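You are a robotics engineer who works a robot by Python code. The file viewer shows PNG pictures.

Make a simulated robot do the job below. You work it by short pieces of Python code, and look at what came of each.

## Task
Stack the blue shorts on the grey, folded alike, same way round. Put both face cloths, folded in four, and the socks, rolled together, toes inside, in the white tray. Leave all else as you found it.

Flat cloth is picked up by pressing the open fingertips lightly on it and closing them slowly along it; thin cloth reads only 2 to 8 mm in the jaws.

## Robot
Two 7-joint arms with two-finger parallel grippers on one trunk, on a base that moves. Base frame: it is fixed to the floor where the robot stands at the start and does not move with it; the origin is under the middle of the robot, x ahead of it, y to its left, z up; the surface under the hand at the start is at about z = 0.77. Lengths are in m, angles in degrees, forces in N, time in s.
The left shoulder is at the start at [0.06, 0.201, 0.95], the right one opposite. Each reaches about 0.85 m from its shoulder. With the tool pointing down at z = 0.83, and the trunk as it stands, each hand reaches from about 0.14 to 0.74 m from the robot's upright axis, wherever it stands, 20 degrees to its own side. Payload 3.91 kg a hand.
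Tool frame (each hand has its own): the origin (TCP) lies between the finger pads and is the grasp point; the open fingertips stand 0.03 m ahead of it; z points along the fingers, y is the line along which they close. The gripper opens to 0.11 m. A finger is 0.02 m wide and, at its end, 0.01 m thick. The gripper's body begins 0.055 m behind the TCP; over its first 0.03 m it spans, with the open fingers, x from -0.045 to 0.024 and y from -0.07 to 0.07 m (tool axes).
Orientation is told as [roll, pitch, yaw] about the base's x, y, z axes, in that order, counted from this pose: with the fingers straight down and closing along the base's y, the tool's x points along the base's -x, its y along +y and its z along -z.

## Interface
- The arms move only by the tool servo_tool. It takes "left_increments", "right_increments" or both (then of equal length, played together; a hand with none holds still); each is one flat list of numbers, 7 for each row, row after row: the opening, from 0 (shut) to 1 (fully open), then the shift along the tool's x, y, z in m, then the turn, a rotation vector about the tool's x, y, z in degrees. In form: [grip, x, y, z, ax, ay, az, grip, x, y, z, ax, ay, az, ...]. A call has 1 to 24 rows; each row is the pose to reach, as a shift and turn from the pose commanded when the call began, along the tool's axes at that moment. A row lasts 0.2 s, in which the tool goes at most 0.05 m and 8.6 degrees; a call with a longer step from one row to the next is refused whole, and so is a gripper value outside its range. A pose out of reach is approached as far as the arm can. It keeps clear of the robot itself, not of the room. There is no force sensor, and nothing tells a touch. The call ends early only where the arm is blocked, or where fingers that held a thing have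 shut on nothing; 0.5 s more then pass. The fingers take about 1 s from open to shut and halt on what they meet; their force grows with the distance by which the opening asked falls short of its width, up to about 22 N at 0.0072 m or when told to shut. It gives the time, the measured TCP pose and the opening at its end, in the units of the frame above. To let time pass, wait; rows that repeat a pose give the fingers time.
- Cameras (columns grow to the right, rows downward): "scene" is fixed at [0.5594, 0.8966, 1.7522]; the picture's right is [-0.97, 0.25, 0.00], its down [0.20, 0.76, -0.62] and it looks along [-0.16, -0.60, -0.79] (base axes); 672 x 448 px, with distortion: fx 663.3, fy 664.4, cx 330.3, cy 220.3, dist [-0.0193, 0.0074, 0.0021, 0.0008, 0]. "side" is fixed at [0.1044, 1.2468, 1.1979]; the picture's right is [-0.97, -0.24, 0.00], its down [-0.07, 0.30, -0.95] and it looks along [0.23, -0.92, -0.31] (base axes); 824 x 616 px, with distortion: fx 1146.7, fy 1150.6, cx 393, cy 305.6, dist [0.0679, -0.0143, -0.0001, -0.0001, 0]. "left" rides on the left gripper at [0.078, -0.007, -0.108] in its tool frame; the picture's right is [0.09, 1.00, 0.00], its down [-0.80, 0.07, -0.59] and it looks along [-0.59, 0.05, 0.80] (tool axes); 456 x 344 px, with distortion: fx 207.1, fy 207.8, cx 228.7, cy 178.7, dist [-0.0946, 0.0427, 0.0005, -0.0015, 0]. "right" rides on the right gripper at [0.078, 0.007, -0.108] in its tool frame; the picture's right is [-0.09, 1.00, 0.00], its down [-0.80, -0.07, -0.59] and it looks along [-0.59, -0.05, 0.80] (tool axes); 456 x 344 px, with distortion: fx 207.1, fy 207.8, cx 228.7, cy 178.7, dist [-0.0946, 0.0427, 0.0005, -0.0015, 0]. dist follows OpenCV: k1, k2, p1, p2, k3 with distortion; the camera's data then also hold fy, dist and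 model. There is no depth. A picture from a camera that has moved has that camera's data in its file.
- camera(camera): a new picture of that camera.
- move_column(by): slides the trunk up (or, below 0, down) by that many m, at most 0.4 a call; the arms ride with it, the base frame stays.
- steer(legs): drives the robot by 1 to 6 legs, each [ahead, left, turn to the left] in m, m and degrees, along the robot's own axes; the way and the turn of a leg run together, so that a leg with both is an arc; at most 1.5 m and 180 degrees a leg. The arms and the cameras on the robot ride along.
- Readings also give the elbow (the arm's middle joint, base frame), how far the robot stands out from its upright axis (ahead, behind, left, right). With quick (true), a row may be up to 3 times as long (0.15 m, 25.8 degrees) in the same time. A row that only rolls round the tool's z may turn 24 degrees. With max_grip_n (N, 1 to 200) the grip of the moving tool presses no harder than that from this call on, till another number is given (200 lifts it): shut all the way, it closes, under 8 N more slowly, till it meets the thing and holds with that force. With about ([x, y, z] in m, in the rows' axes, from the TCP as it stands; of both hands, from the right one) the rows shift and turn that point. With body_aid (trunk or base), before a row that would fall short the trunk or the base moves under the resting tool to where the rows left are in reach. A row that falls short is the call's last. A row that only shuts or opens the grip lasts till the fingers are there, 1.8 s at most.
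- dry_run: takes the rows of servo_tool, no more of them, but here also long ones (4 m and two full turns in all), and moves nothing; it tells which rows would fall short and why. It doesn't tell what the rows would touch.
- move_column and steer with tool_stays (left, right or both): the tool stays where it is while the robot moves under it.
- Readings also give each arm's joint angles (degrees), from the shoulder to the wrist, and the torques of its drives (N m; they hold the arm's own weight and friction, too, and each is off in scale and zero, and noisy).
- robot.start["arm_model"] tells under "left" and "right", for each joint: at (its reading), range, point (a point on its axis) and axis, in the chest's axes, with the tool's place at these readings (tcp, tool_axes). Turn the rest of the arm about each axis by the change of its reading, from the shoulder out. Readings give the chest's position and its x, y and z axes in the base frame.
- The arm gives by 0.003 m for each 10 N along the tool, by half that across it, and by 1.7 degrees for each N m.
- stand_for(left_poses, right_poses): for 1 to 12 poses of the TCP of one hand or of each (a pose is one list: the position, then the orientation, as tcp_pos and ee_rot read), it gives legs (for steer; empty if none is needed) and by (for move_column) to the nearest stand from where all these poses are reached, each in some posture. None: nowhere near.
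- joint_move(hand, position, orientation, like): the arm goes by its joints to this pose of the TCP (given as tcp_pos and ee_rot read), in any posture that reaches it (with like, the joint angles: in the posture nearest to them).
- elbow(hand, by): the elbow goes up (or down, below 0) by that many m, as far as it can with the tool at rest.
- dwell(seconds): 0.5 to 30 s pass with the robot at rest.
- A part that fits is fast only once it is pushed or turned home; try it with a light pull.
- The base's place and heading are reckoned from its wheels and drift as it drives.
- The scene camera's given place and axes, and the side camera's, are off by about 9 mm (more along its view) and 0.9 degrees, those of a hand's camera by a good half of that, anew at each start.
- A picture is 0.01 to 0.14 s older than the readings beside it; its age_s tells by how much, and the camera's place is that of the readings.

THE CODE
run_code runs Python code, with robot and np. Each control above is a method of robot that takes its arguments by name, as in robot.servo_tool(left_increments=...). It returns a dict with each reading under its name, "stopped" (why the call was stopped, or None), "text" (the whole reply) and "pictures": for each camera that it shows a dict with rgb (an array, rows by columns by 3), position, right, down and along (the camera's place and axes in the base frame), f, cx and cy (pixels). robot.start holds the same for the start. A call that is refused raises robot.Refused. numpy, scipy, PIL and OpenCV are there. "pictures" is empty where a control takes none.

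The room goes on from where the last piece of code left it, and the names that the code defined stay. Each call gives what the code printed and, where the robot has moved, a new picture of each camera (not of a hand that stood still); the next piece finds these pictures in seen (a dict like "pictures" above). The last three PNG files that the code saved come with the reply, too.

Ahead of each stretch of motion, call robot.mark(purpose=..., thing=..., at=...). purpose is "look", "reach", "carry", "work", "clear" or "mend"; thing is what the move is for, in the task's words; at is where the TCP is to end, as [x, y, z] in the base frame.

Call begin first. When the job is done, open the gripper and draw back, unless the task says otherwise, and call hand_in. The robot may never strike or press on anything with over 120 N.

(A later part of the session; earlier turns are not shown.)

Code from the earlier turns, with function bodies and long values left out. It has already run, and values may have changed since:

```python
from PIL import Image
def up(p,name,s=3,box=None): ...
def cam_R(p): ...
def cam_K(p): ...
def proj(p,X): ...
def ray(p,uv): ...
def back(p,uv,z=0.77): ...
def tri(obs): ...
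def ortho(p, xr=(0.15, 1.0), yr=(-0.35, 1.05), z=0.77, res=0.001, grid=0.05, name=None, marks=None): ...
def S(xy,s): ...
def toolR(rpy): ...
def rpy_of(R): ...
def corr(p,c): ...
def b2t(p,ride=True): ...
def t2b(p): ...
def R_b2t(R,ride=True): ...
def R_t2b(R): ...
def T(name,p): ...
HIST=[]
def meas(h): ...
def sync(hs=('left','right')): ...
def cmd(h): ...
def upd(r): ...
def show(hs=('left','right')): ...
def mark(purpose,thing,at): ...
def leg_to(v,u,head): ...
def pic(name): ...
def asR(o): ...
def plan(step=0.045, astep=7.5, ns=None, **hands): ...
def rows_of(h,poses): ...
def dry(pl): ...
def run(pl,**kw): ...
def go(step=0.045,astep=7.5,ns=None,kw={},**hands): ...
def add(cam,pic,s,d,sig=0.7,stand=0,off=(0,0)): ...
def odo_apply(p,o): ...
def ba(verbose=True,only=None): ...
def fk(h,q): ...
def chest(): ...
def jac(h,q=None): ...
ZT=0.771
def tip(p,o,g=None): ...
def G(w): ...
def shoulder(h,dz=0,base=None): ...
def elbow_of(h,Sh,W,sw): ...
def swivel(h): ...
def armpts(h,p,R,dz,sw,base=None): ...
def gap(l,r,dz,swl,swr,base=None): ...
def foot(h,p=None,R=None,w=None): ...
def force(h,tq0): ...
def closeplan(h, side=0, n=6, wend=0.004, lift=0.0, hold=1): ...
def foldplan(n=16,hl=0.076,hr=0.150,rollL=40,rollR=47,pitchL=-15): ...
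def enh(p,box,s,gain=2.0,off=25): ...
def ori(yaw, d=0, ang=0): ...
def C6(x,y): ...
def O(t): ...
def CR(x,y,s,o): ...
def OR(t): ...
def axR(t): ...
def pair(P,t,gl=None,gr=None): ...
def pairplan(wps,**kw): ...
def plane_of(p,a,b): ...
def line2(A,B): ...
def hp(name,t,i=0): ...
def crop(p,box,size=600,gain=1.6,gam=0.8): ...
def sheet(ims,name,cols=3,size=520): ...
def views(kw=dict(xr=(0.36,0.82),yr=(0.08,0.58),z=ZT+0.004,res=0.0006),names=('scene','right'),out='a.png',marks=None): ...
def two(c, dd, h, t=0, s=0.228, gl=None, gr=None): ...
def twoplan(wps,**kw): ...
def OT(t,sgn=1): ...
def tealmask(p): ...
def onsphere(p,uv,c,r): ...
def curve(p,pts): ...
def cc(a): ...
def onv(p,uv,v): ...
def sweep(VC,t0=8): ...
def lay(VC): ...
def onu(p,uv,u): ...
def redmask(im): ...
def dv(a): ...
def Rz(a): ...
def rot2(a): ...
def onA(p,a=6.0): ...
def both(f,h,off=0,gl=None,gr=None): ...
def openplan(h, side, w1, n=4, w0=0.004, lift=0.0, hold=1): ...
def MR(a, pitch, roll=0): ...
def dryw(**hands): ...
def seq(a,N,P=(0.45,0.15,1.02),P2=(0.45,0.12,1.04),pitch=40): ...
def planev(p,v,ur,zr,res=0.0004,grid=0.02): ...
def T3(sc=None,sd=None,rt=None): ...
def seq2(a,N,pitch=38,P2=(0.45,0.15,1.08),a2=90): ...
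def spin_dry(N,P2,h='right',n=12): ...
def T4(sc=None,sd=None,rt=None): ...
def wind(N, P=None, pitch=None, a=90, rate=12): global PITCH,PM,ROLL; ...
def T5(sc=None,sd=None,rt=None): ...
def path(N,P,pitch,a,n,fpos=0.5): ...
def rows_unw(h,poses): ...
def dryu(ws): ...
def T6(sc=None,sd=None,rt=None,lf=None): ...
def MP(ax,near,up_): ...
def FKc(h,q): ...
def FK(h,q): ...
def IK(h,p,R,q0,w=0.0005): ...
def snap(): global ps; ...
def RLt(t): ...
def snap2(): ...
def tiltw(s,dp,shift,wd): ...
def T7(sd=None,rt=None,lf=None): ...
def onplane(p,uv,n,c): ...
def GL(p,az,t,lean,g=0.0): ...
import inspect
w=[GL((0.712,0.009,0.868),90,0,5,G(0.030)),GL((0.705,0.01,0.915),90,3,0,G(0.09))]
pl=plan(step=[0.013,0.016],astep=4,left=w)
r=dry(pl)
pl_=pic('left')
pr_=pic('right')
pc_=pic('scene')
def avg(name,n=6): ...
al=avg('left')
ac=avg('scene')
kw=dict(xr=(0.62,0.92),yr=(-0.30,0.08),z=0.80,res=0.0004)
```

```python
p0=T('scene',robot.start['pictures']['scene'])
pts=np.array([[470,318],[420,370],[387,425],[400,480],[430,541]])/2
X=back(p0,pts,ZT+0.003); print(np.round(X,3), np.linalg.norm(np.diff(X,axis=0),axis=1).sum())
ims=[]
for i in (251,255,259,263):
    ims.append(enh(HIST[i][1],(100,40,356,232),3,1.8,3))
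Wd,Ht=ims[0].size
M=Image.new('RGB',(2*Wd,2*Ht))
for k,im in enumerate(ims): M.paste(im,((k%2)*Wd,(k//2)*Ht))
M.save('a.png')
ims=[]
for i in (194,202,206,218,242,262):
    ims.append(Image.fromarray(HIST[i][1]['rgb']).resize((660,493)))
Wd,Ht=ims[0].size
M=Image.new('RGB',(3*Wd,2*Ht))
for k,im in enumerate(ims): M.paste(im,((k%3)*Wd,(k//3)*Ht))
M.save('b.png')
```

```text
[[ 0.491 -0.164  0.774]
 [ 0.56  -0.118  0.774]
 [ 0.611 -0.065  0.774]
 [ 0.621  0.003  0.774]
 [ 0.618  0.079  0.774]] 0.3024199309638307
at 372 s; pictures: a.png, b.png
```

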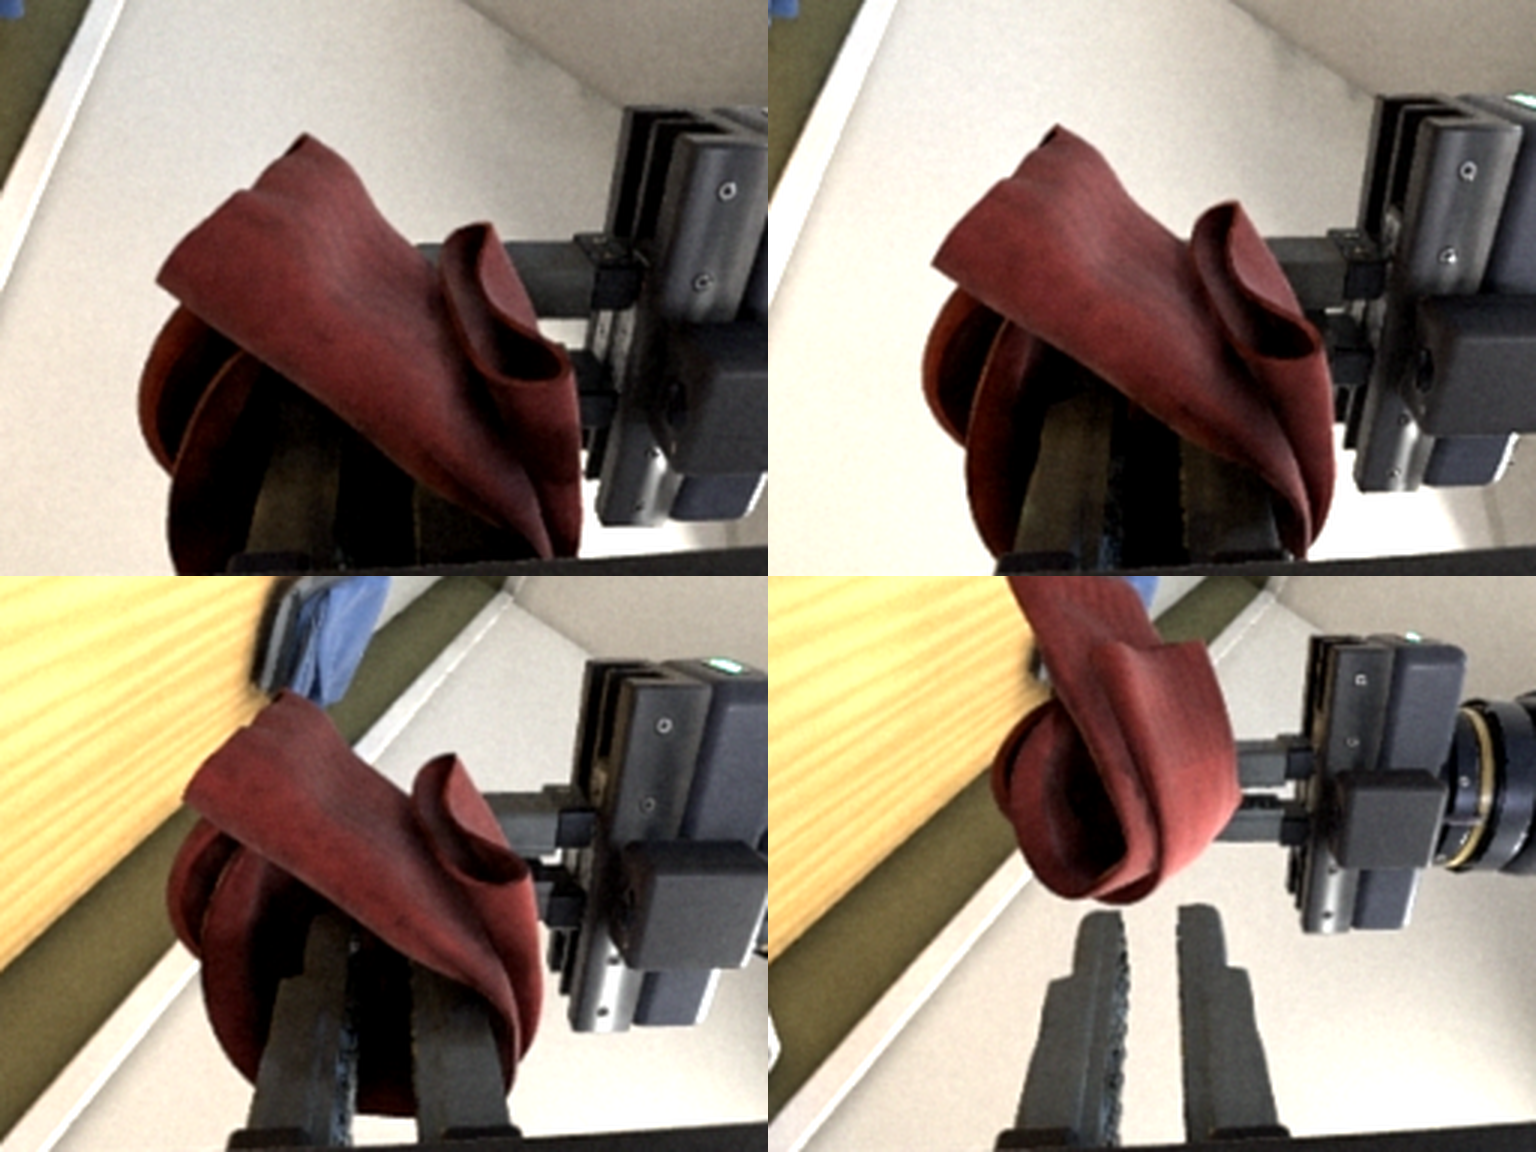

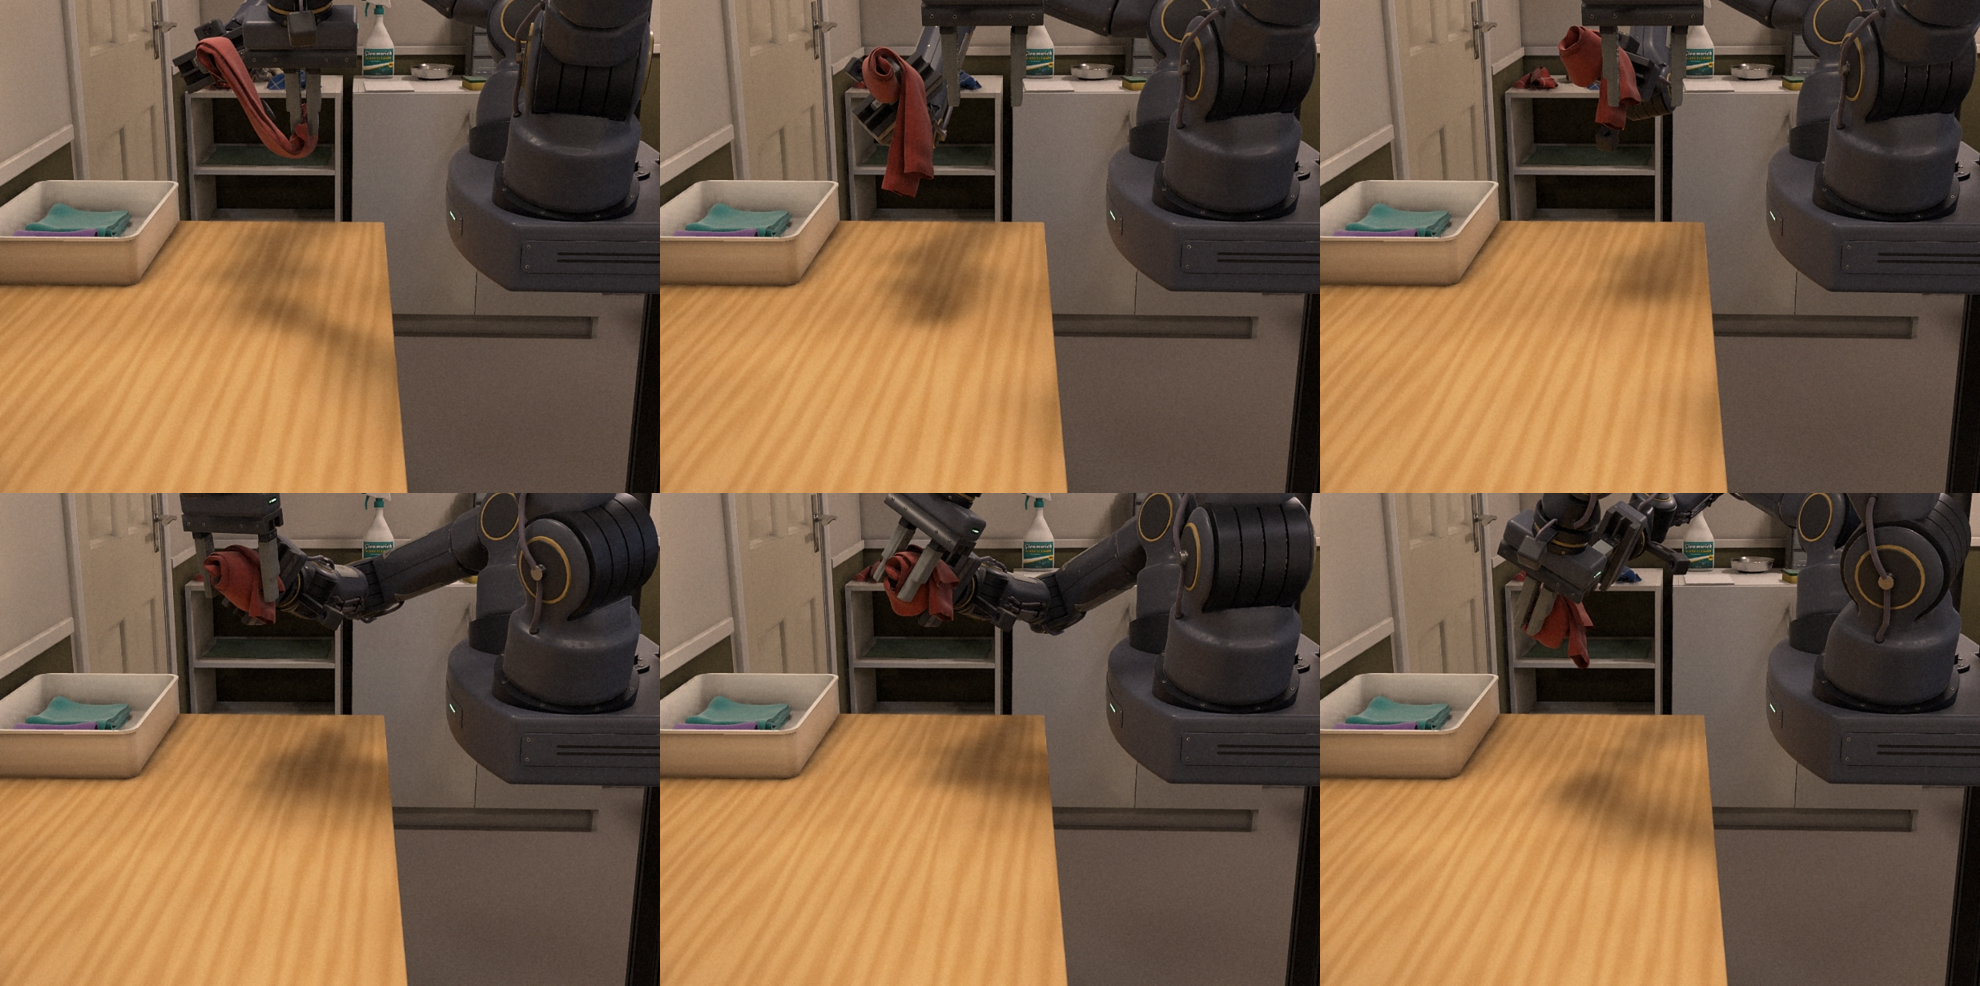

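```python
w=[GL((0.66,0.08,0.975),90,6,5,1.0),GL((0.54,0.24,1.02),90,10,12,1.0)]
mark('clear','the white tray',w[-1][0])
pl=plan(step=0.035,astep=5,left=w)
r=dry(pl)
if 'every row' in r['text']: run(pl)
show()
ac2=avg('scene'); al2=avg('left',3); ar2=avg('right',4)
enh(ac2,(0,110,220,330),5,1.6,10).save('a.png')
enh(ar2,(170,60,260,130),12,1.8,5).rotate(180).save('b.png')
enh(al2,(150,60,400,230),5,1.6,5).save('c.png')
```

```text
DRY n=9: every row is in reach
left p [0.5382 0.2405 1.0268] rpy [  9.9 -11.9 -89.9] w 0.11 err mm [-0.5 -0.9  0.1] q [-35.7, 27.8, -50.3, 102.4, 19.6, 48.9, -111.1] tq [-3.29, -7.61, 0.66, -6.21, 0.32, 0.08, 0.27] elb [0.249 0.234 1.403]
right p [ 0.4032 -0.1646  1.1033] rpy [ 33.  -55.9  37.1] w 0.0703 err mm [ 0.1  1.  -0.8] q [93.3, 58.7, 109.4, 124.8, 155.4, -53.1, 146.9] tq [-1.58, -11.1, 5.13, -2.77, 0.58, 0.82, -0.06] elb [ 0.102 -0.515  1.157]
t 374.2 stopped None base [0.063 0.019] -0.3 chest z 1.0903 out [0.55, 0.29, 0.35, 0.61]
at 374 s; pictures: scene, left, side, a.png, b.png, c.png
```

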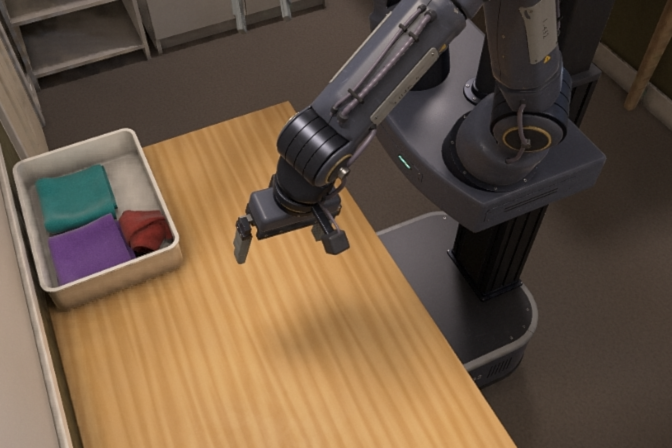

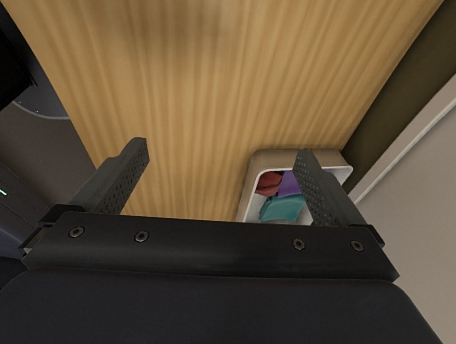

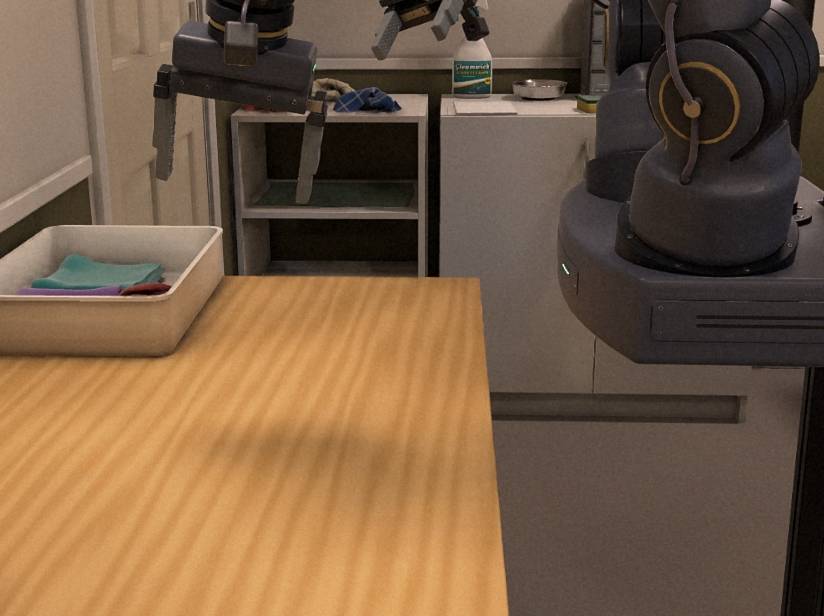

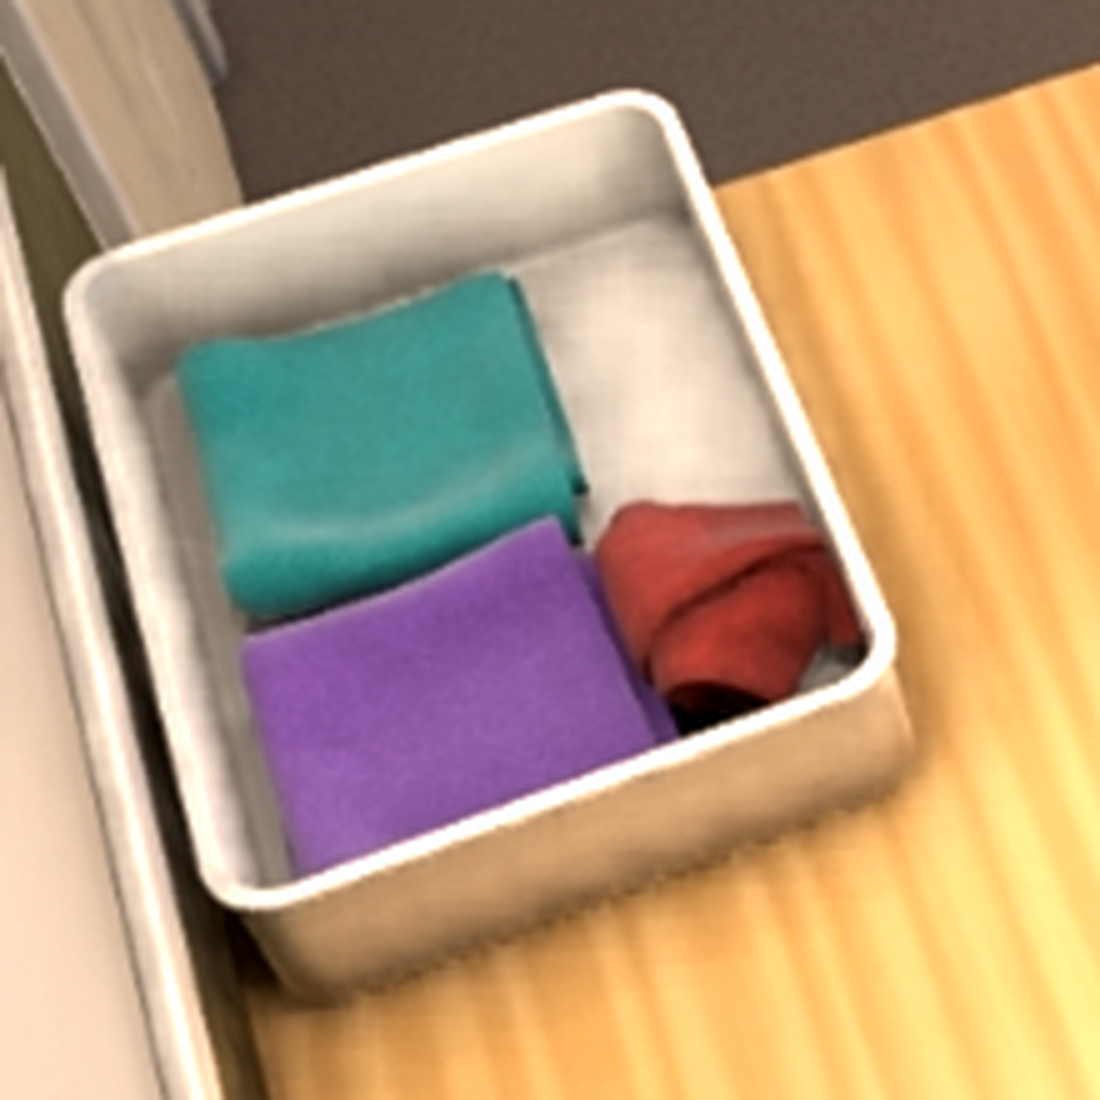

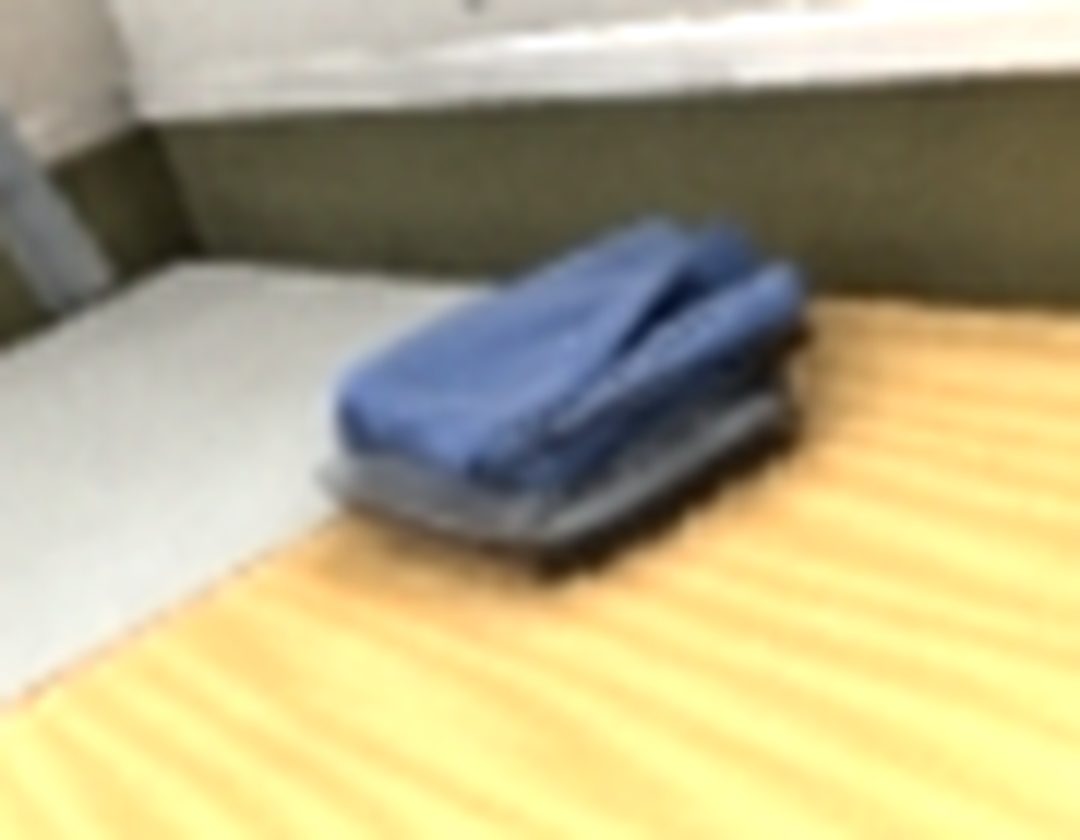

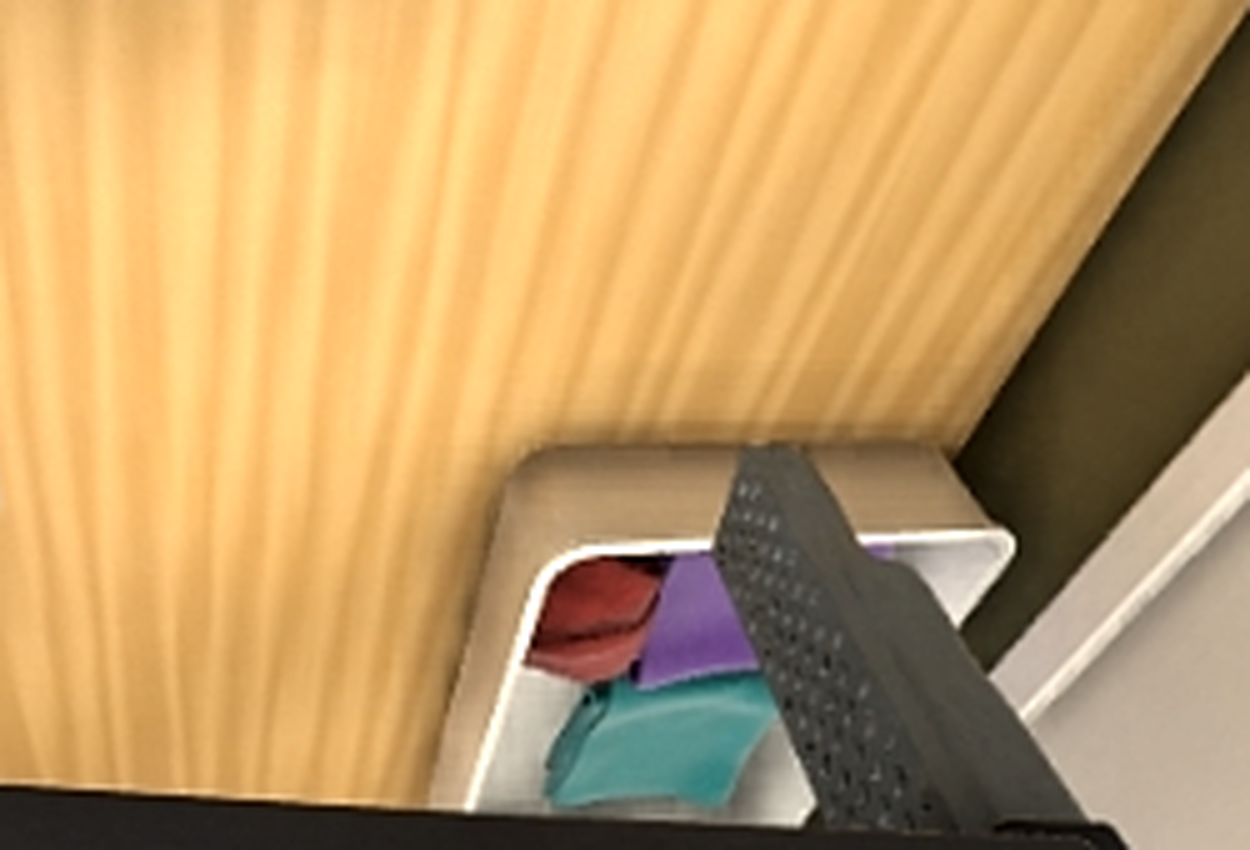

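```python
upd(robot.dwell(seconds=4))
ac3=avg('scene')
d=np.abs(ac3['rgb'].astype(int)-ac2['rgb'].astype(int)).max(2)[200:265,110:180]
print('max diff',d.max(),'n>20',(d>20).sum())
enh(ac3,(0,110,220,330),4,1.6,10).save('a.png')
for i,(n,p,l,o) in enumerate(HIST[:151]):
    if n in('left','right'): print(i,n,l['clock'],np.round(p['position'],2),end=' | ')
```

```text
max diff 3 n>20 0
0 left 5.5 [0.45 0.68 1.07] | 1 left 9.2 [0.42 0.6  0.94] | 2 right 9.2 [0.16 0.62 0.94] | 3 left 10.5 [0.43 0.6  0.91] | 4 right 10.5 [0.16 0.62 0.91] | 5 left 12.8 [0.43 0.58 0.91] | 6 right 12.8 [0.16 0.6  0.91] | 7 left 17.5 [0.45 0.36 0.88] | 8 right 17.5 [0.26 0.21 0.9 ] | 11 left 21.2 [0.34 0.46 1.05] | 12 left 24.5 [0.38 0.48 0.91] | 14 left 26.4 [0.38 0.48 0.91] | 16 left 29.7 [0.38 0.48 0.91] | 18 left 31.8 [0.38 0.51 1.11] | 20 left 37.9 [0.51 0.79 1.01] | 21 right 37.9 [0.29 0.19 1.06] | 22 left 41.7 [0.51 0.79 0.96] | 23 right 41.7 [0.29 0.19 1.06] | 25 right 44.9 [0.29 0.18 1.06] | 26 left 44.9 [0.48 0.56 1.08] | 28 right 51.2 [0.29 0.18 1.06] | 29 left 51.2 [0.35 0.54 1.01] | 31 right 54.5 [0.29 0.18 1.06] | 32 left 54.5 [0.26 0.52 0.95] | 35 right 54.5 [0.29 0.18 1.06] | 36 left 54.5 [0.26 0.52 0.95] | 38 right 58.9 [0.37 0.26 0.89] | 40 right 71.4 [0.37 0.26 0.89] | 42 right 73.4 [0.49 0.31 1.02] | 43 left 79.1 [0.59 0.6  1.09] | 44 right 79.1 [0.66 0.33 1.02] | 45 left 83.4 [0.63 0.81 1.1 ] | 46 right 83.4 [0.71 0.54 1.03] | 47 left 89.8 [0.53 0.8  0.99] | 48 right 89.8 [0.64 0.54 0.93] | 49 left 93.0 [0.45 0.78 0.9 ] | 50 right 93.0 [0.57 0.52 0.85] | 51 left 93.0 [0.45 0.78 0.9 ] | 52 right 93.0 [0.57 0.52 0.85] | 53 left 99.5 [0.44 0.67 1.09] | 54 right 99.5 [0.55 0.37 1.09] | 57 left 101.2 [0.44 0.54 1.09] | 58 right 101.2 [0.54 0.24 1.09] | 59 left 104.7 [0.58 0.35 0.93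] | 60 left 108.5 [0.58 0.33 0.91] | 63 right 112.7 [0.64 0.07 1.1 ] | 64 left 112.7 [0.38 0.59 0.94] | 67 right 116.4 [0.63 0.39 1.01] | 69 right 118.4 [0.65 0.48 0.91] | 70 right 120.3 [0.64 0.47 0.91] | 73 left 123.5 [0.44 0.59 1.18] | 74 right 123.5 [0.51 0.22 1.18] | 78 left 132.9 [0.36 0.58 0.9 ] | 79 right 132.9 [0.43 0.2  0.9 ] | 81 right 137.2 [0.44 0.28 1.04] | 83 right 144.3 [0.44 0.41 0.92] | 85 right 146.4 [0.49 0.32 1.11] | 88 left 146.4 [0.39 0.68 1.07] | 89 right 153.3 [0.72 0.11 1.01] | 92 right 156.5 [ 0.75 -0.03  0.91] | 95 left 161.1 [0.67 0.37 1.  ] | 96 right 161.1 [0.63 0.04 1.1 ] | 98 left 163.2 [0.66 0.37 0.91] | 99 right 163.2 [0.63 0.04 1.1 ] | 102 left 163.2 [0.66 0.37 0.91] | 103 right 163.2 [0.63 0.04 1.1 ] | 106 left 174.3 [0.39 0.41 1.26] | 107 right 174.3 [0.63 0.04 1.1 ] | 110 left 182.3 [0.39 0.41 1.26] | 111 right 182.3 [0.54 0.07 1.09] | 114 left 182.3 [0.39 0.41 1.26] | 115 right 182.3 [0.54 0.07 1.09] | 126 left 185.9 [0.39 0.41 1.26] | 127 right 185.9 [0.53 0.13 0.87] | 130 left 188.3 [0.39 0.41 1.26] | 131 right 188.3 [0.45 0.19 0.87] | 134 left 193.9 [0.47 0.6  1.18] | 135 right 193.9 [0.54 0.22 1.18] | 137 left 200.9 [0.58 0.61 1.04] | 138 right 200.9 [0.65 0.23 1.04] | 140 left 204.4 [0.41 0.58 0.9 ] | 141 right 204.4 [0.46 0.2  0.9 ] | 143 left 208.5 [0.41 0.59 0.95] | 144 right 208.5 [0.47 0.2  0.95] | 145 right 217.3 [0.48 0.41 0.91] | 150 right 225.7 [ 0.77 -0.18  1.05] |
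at 378 s; pictures: scene, side, a.png
```

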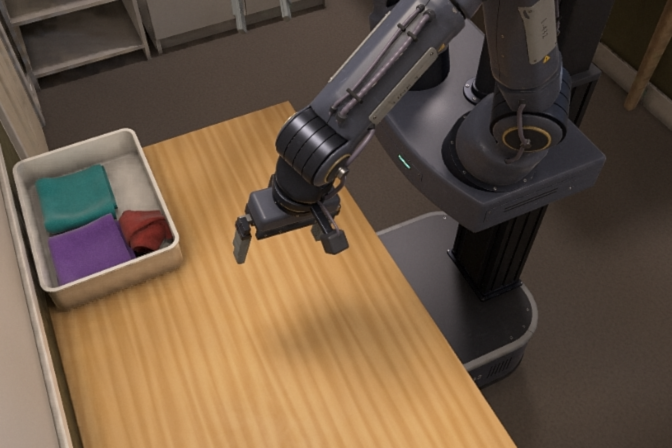

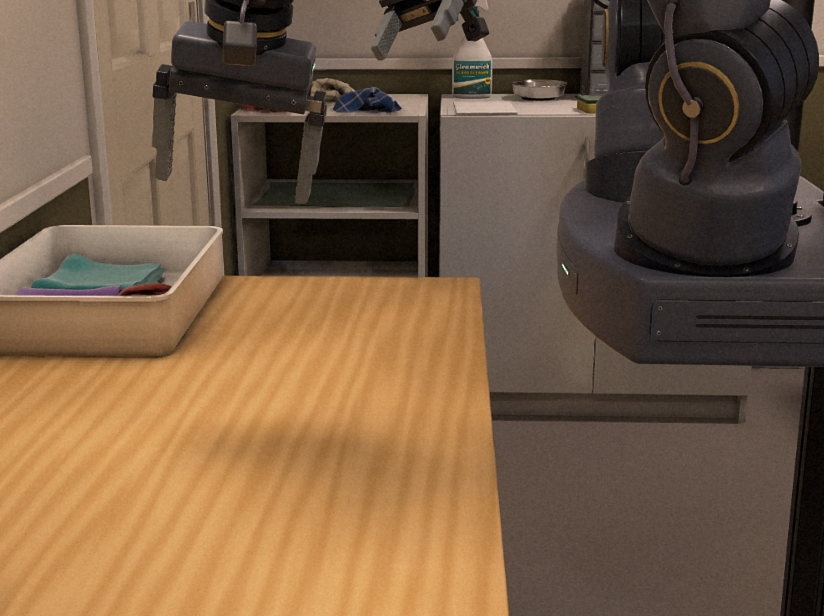

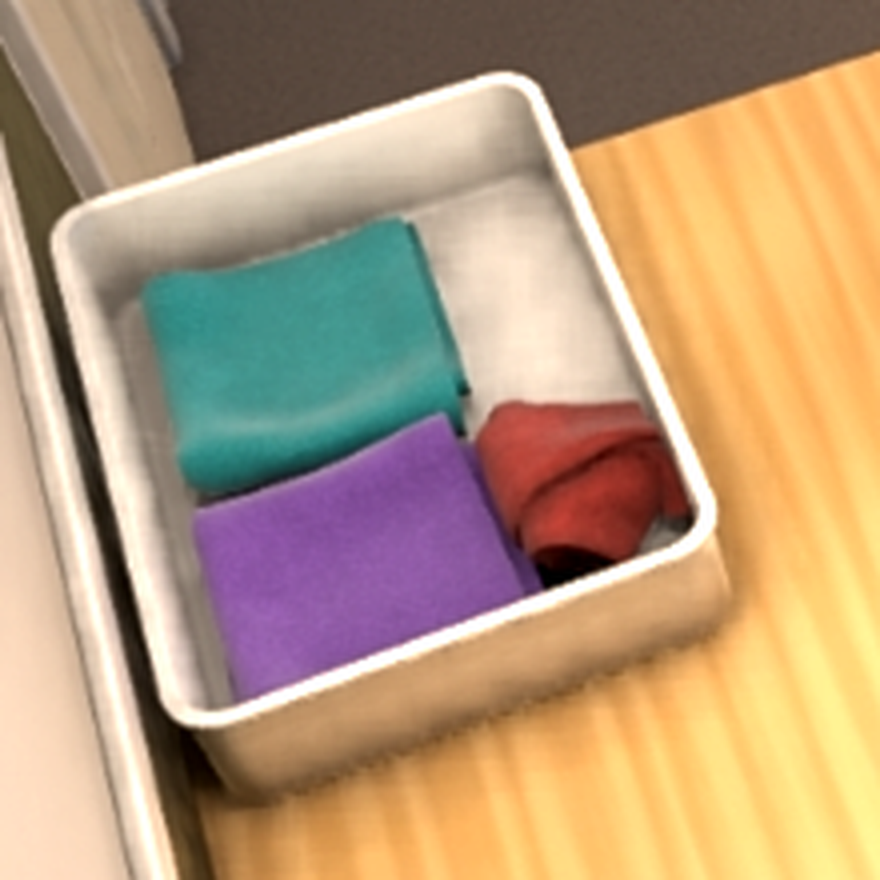

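```python
ims=[Image.fromarray(HIST[i][1]['rgb']).resize((912,688),Image.LANCZOS) for i in (43,53,54,106)]
M=Image.new('RGB',(1824,1376))
for k,im in enumerate(ims): M.paste(im,((k%2)*912,(k//2)*688))
M.save('a.png')
```

```text
at 378 s; pictures: a.png
```

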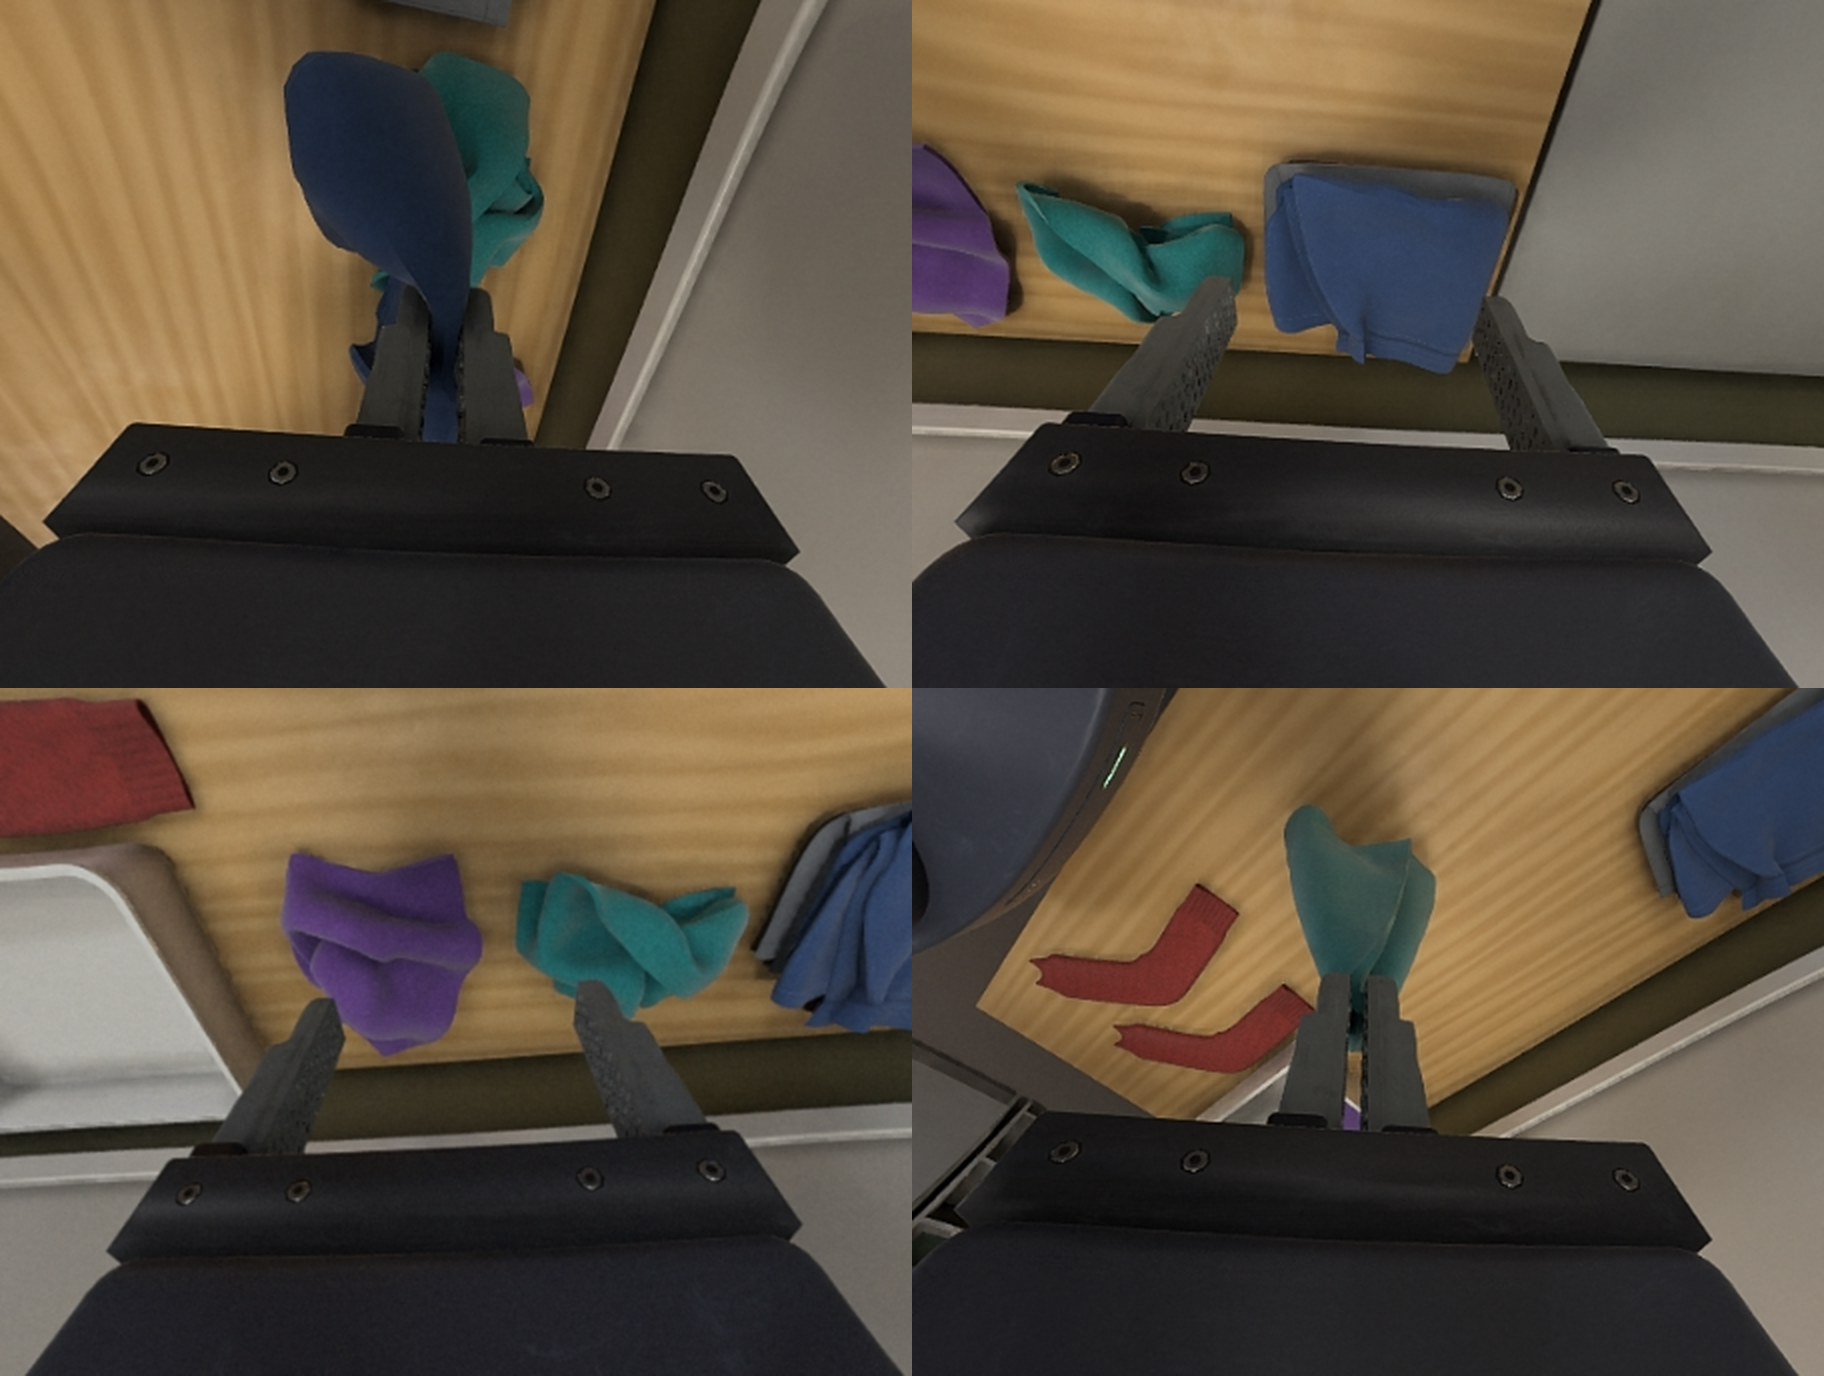

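Request:
hand_in()

```text
Handed in.
```

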